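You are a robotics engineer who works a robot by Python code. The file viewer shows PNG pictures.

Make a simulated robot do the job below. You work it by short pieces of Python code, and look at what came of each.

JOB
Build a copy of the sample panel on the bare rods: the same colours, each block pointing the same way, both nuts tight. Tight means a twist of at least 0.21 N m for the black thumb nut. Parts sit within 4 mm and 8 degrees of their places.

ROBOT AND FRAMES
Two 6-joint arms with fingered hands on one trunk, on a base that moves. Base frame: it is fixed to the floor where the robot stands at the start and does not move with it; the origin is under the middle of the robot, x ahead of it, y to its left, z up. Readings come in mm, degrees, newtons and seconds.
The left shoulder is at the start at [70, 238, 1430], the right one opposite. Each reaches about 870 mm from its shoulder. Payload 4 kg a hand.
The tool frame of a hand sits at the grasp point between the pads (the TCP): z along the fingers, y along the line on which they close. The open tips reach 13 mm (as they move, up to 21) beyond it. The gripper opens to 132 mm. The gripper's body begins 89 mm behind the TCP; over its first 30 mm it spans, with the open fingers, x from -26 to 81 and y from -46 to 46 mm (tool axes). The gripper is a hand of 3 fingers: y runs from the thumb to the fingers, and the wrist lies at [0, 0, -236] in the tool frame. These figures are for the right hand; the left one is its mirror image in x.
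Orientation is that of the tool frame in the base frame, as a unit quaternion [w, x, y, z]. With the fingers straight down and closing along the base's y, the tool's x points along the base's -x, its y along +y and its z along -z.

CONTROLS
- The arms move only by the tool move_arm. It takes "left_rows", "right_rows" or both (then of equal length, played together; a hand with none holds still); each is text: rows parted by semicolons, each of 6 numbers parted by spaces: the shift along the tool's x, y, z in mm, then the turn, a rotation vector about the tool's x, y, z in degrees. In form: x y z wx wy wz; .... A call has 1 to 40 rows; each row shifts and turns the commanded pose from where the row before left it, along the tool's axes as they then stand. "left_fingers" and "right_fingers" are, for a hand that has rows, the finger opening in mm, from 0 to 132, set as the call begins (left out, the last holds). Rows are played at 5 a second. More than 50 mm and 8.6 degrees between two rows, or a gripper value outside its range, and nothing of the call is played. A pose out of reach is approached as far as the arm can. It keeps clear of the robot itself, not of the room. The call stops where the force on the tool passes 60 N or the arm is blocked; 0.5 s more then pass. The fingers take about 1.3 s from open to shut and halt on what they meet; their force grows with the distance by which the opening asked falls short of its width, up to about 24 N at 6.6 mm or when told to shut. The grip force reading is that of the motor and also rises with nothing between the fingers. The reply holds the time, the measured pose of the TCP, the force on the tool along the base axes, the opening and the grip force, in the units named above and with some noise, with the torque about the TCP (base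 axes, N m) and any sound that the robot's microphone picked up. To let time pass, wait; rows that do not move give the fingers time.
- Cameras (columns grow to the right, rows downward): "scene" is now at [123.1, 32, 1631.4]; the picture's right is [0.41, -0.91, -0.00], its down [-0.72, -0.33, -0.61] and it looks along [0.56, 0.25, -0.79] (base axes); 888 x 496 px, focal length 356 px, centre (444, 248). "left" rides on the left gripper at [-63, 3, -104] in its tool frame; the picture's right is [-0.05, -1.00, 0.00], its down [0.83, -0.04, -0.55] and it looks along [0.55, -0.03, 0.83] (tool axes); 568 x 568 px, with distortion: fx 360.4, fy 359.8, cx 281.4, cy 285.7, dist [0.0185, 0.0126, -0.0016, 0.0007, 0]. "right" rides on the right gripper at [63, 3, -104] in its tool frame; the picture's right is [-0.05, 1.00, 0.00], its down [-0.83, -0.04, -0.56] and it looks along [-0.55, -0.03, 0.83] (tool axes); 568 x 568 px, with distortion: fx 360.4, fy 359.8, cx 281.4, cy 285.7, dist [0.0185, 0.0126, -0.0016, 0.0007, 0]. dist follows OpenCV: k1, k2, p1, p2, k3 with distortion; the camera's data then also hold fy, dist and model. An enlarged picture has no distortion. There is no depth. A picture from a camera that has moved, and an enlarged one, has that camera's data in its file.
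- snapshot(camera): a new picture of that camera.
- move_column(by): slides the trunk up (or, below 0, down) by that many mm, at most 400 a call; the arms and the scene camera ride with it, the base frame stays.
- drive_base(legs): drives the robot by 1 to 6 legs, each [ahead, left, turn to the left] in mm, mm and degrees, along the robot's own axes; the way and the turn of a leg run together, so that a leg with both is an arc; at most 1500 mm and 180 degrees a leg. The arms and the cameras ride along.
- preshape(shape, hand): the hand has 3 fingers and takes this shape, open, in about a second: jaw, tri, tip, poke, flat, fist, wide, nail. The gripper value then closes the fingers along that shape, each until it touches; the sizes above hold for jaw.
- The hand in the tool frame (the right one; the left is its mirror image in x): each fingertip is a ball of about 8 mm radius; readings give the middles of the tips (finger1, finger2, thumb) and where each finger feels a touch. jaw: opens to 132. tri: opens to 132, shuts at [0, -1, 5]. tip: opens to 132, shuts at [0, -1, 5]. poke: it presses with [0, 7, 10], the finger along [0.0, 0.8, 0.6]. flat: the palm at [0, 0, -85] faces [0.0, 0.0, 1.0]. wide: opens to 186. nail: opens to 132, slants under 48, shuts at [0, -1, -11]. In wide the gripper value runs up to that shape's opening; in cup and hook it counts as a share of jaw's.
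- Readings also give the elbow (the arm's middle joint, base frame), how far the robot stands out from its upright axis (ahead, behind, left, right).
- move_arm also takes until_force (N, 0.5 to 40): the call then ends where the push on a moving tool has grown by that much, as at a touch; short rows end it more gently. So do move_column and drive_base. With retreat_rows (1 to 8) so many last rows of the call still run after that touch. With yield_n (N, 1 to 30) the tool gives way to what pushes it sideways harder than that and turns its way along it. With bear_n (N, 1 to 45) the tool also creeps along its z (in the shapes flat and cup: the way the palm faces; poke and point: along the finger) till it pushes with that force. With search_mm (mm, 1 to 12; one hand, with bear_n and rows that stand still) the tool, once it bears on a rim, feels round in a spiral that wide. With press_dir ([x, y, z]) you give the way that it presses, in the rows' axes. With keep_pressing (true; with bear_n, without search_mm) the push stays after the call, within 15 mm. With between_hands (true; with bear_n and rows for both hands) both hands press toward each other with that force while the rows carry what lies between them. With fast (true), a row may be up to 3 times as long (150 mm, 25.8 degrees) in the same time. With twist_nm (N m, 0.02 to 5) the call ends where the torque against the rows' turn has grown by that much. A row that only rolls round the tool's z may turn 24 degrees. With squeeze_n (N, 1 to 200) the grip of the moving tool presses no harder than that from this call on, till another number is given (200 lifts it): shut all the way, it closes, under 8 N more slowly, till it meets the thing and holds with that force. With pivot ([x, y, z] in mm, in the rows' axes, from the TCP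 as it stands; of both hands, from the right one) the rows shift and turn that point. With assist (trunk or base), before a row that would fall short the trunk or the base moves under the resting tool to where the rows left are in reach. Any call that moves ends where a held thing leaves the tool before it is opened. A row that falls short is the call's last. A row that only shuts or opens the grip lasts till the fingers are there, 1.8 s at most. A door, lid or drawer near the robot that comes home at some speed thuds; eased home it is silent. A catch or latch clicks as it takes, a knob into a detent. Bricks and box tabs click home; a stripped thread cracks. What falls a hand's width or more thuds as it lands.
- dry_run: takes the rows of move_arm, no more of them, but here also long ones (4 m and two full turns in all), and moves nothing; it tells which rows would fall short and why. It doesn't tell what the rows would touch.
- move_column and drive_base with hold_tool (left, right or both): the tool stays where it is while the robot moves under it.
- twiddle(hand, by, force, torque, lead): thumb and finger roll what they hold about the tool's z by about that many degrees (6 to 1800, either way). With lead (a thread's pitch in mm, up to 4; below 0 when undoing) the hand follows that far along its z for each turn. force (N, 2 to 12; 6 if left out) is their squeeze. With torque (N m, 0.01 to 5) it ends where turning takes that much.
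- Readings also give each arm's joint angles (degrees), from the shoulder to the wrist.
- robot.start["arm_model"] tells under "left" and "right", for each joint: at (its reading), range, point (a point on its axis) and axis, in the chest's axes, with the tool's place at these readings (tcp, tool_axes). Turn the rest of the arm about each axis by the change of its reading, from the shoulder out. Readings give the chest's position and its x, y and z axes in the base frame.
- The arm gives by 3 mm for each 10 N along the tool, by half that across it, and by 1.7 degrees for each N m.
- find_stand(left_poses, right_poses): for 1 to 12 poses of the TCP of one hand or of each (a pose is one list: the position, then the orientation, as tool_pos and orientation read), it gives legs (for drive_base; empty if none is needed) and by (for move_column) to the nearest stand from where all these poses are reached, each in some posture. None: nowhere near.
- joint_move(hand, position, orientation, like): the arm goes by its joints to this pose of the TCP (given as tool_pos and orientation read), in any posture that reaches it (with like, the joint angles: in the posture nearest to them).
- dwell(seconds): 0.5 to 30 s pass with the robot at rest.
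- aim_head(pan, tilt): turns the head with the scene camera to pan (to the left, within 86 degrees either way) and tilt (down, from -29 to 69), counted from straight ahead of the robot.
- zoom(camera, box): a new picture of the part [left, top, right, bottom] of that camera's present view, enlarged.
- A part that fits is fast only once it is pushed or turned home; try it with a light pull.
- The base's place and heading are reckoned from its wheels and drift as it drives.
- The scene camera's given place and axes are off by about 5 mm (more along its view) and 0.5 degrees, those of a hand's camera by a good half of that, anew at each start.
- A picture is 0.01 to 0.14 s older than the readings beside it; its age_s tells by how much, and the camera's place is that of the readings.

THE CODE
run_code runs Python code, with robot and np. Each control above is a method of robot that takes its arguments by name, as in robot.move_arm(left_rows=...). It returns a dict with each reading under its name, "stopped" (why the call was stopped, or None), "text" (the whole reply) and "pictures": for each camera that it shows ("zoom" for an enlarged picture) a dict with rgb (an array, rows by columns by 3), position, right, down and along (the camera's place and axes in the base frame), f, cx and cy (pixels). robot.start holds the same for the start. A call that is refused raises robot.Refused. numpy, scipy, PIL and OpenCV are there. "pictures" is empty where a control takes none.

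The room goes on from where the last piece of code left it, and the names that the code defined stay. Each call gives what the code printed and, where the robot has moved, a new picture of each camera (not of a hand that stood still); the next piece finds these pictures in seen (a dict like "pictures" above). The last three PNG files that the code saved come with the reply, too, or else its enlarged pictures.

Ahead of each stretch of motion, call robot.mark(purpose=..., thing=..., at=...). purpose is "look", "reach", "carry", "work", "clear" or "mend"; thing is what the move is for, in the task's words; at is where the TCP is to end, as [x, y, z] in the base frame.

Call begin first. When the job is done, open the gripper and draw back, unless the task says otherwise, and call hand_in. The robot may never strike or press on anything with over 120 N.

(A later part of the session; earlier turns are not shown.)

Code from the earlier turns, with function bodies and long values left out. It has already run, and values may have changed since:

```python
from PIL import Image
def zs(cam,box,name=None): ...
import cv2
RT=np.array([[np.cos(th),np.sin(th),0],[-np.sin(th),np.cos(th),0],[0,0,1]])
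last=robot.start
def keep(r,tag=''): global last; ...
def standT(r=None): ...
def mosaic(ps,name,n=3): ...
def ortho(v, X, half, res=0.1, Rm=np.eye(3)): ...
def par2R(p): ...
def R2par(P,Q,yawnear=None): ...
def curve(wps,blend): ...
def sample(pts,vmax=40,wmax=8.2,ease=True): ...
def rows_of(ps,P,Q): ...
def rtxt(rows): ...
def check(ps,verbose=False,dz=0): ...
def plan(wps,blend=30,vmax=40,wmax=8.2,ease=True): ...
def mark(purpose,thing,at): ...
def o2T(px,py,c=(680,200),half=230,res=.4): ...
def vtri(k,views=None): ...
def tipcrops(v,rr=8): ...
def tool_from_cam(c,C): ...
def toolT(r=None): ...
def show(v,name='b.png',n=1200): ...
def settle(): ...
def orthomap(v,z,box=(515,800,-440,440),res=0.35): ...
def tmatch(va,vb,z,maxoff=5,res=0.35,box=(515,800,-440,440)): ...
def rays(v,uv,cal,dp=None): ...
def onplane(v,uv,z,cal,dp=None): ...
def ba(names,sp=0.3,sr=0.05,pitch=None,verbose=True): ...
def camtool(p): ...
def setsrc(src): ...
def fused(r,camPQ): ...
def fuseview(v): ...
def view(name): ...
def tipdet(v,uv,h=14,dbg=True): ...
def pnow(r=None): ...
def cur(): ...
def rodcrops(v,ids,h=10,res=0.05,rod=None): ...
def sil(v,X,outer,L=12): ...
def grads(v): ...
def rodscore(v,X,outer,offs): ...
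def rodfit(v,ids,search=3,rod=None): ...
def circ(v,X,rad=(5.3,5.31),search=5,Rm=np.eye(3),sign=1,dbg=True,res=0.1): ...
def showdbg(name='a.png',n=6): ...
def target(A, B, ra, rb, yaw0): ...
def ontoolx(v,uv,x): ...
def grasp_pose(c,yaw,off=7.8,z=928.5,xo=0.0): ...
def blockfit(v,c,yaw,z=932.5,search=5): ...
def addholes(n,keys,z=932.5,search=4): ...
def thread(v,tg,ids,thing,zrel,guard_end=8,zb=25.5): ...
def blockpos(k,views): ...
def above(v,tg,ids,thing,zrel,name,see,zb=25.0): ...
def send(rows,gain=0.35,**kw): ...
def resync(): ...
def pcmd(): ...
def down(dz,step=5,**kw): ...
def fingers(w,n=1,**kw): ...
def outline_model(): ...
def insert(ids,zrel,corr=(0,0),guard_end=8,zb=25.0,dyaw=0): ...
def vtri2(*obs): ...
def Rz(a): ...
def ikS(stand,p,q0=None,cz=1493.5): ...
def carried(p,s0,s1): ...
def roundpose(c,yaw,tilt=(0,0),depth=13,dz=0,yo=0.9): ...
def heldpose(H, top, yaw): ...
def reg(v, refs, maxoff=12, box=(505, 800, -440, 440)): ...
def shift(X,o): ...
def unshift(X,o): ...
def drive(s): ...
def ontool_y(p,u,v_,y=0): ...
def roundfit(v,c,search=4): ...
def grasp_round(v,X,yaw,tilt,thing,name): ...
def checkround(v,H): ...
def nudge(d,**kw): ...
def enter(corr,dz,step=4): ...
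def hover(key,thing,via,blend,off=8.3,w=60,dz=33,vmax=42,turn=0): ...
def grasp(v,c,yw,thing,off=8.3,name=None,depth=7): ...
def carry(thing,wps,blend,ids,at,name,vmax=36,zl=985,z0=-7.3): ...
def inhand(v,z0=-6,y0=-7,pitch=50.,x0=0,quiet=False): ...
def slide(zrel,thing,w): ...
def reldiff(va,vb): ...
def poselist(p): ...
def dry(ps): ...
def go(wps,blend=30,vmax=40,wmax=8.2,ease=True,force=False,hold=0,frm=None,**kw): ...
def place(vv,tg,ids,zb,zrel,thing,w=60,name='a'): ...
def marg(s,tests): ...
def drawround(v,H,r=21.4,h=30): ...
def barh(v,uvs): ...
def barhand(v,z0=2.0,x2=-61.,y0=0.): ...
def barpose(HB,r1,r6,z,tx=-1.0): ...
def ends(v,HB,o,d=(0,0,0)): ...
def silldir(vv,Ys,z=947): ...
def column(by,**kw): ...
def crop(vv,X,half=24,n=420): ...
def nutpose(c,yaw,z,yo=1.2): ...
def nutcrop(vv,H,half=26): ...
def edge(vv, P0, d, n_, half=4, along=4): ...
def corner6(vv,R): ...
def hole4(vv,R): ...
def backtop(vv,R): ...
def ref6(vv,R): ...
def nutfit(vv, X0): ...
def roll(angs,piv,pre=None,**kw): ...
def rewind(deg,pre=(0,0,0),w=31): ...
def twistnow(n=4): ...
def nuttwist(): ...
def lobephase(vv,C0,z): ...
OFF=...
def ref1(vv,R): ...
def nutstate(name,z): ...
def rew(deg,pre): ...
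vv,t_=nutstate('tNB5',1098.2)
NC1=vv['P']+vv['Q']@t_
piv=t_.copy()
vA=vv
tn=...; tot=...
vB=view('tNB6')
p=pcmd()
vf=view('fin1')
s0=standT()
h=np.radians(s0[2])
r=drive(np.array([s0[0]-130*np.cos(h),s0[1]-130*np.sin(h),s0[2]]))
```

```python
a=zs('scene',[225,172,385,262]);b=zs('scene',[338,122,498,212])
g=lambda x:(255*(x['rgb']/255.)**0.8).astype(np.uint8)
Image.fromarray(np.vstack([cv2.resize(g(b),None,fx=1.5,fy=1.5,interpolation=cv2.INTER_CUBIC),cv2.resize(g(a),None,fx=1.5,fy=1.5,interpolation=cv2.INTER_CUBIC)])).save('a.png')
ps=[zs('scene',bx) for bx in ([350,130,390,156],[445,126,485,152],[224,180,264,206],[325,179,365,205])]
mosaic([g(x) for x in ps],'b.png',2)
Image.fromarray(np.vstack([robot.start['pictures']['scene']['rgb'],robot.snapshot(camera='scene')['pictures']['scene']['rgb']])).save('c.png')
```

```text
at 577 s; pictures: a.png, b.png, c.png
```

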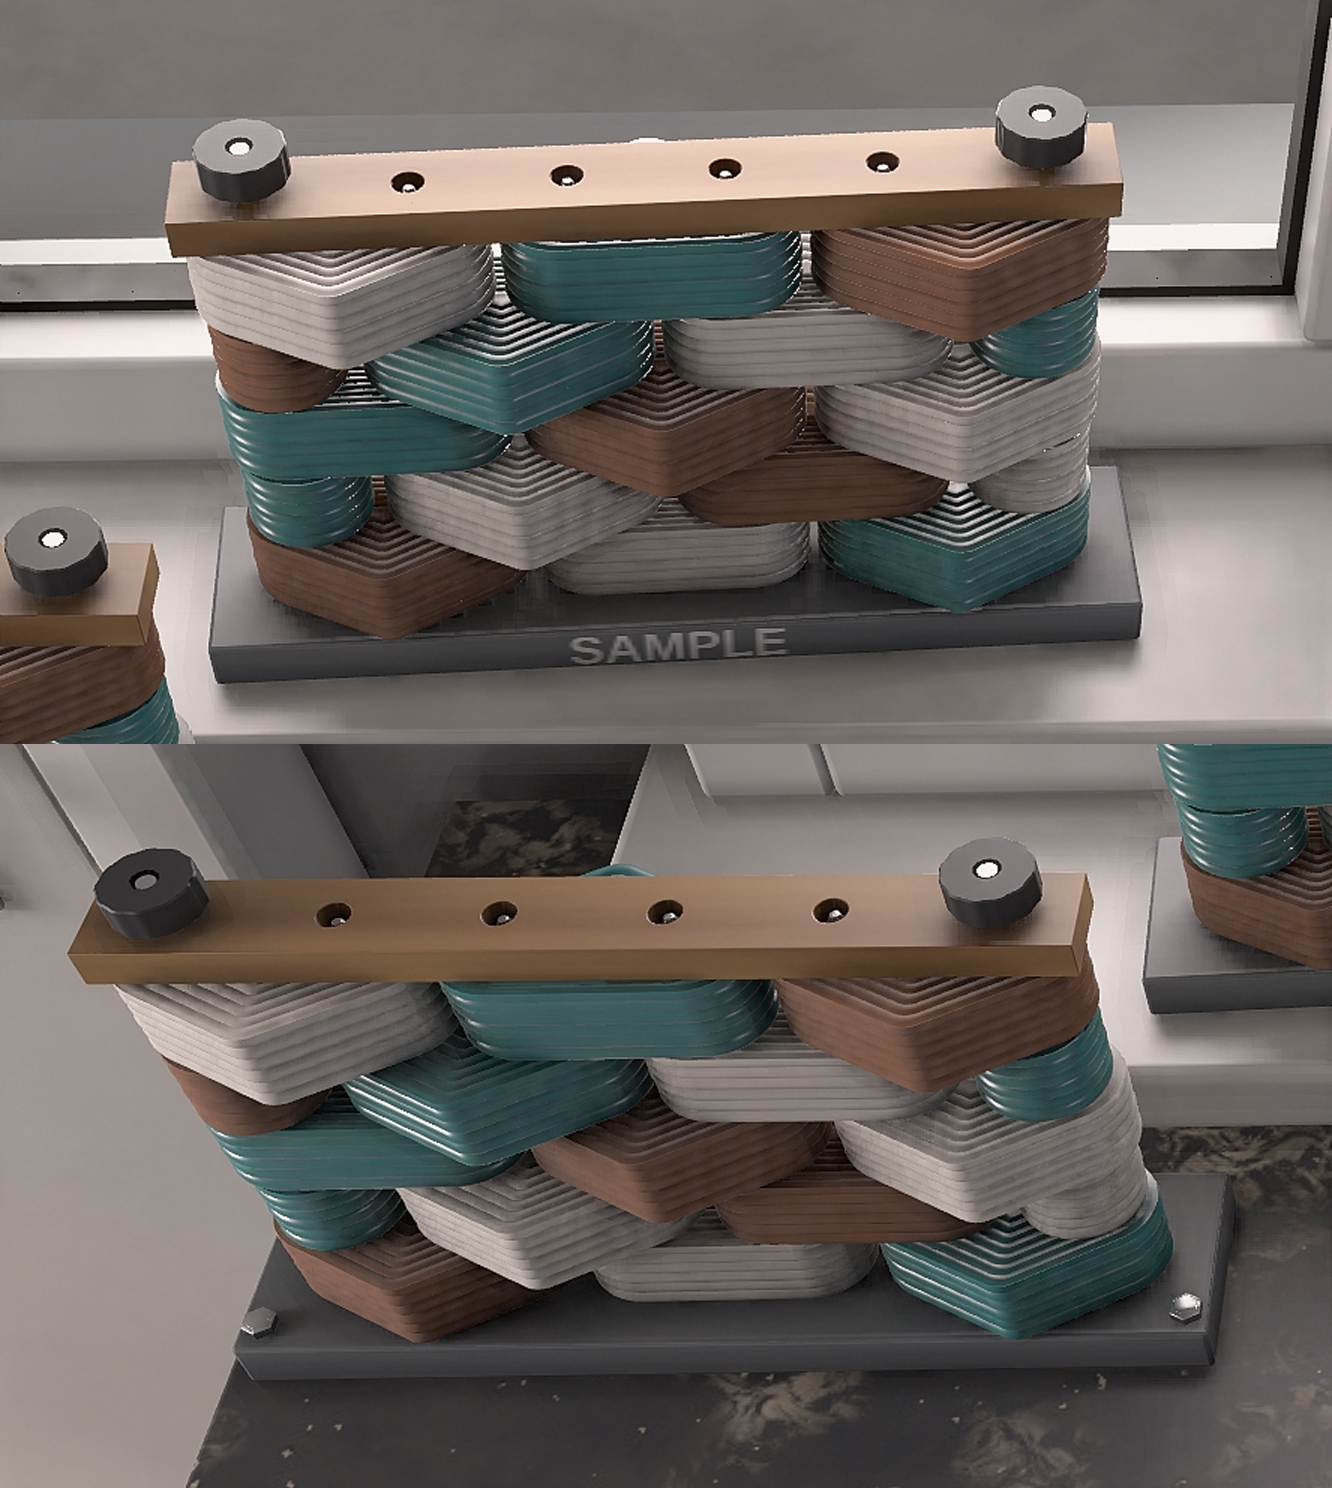

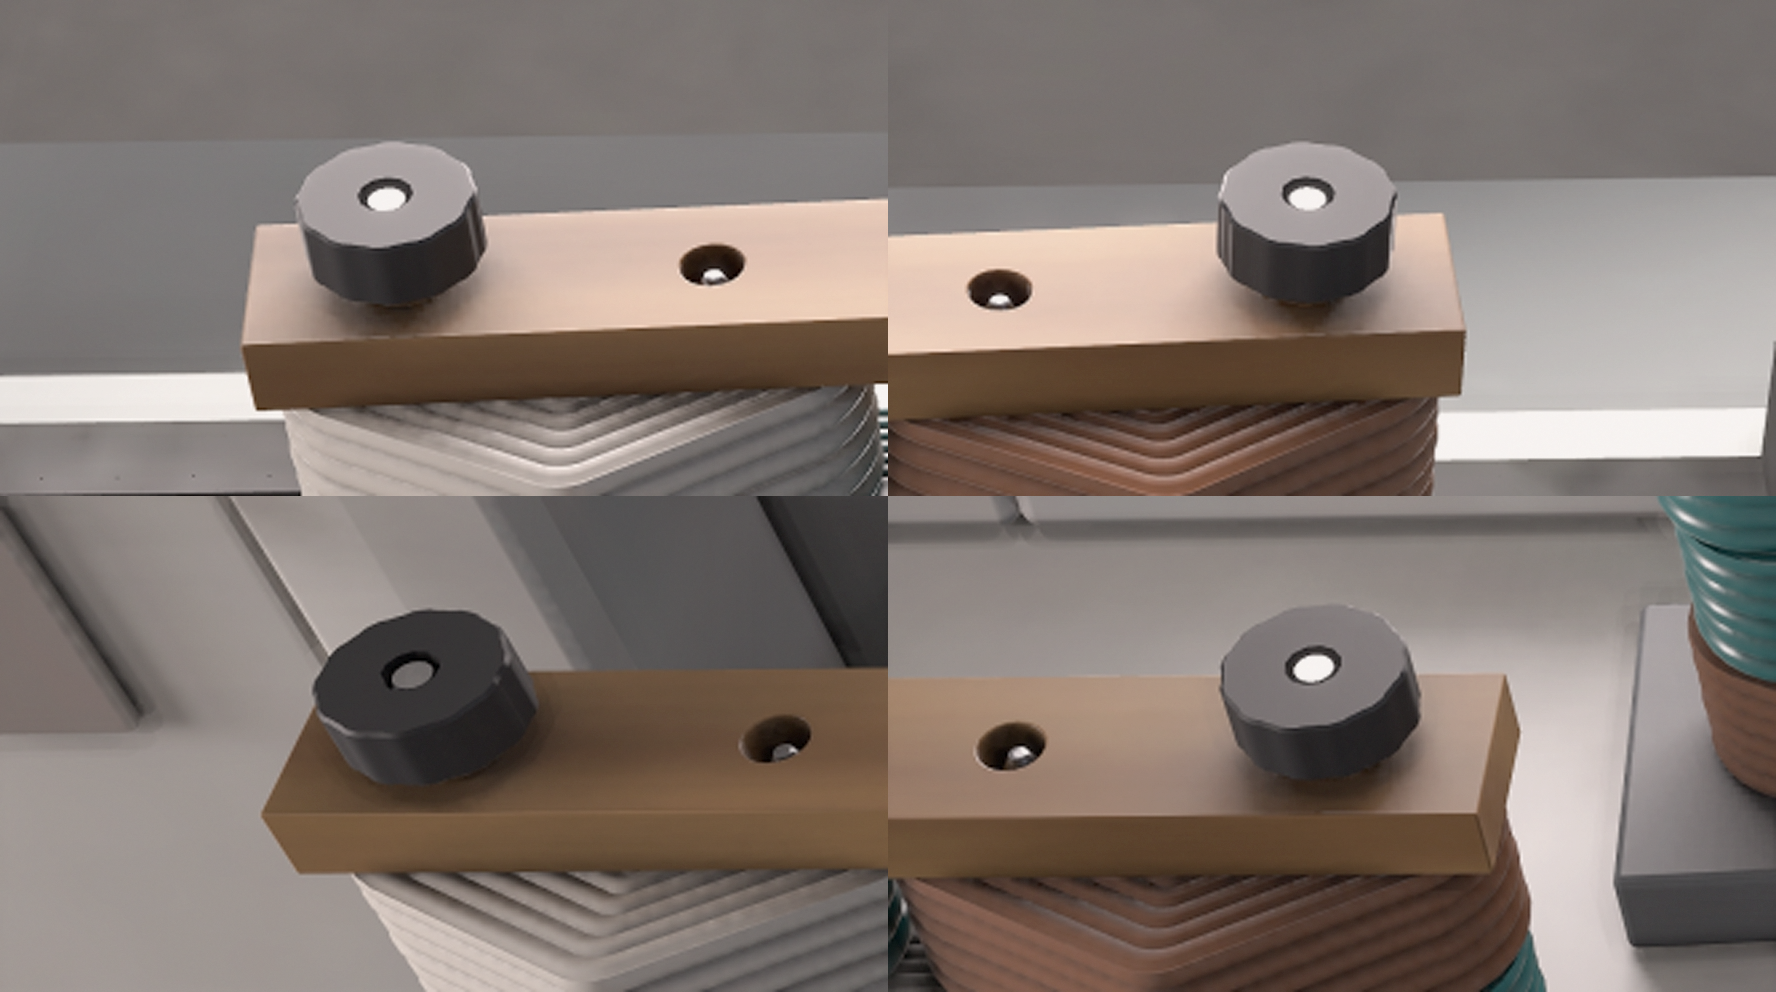

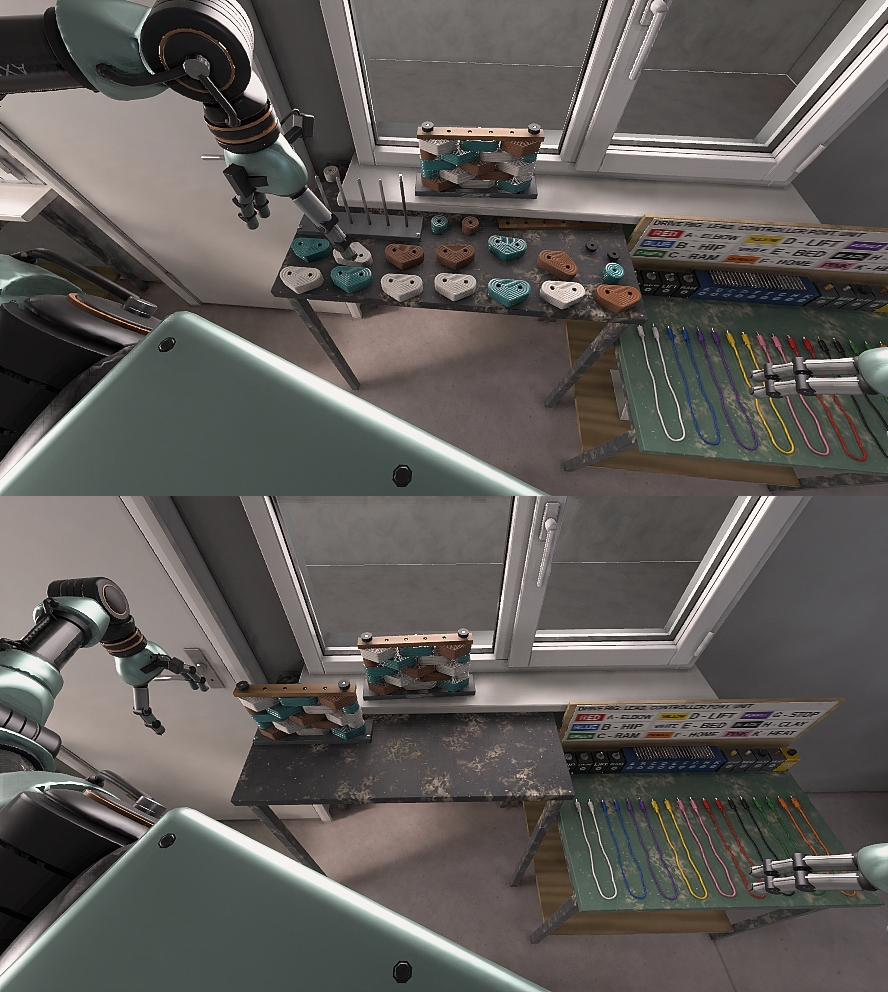

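Request:
hand_in()

```text
Handed in.
```

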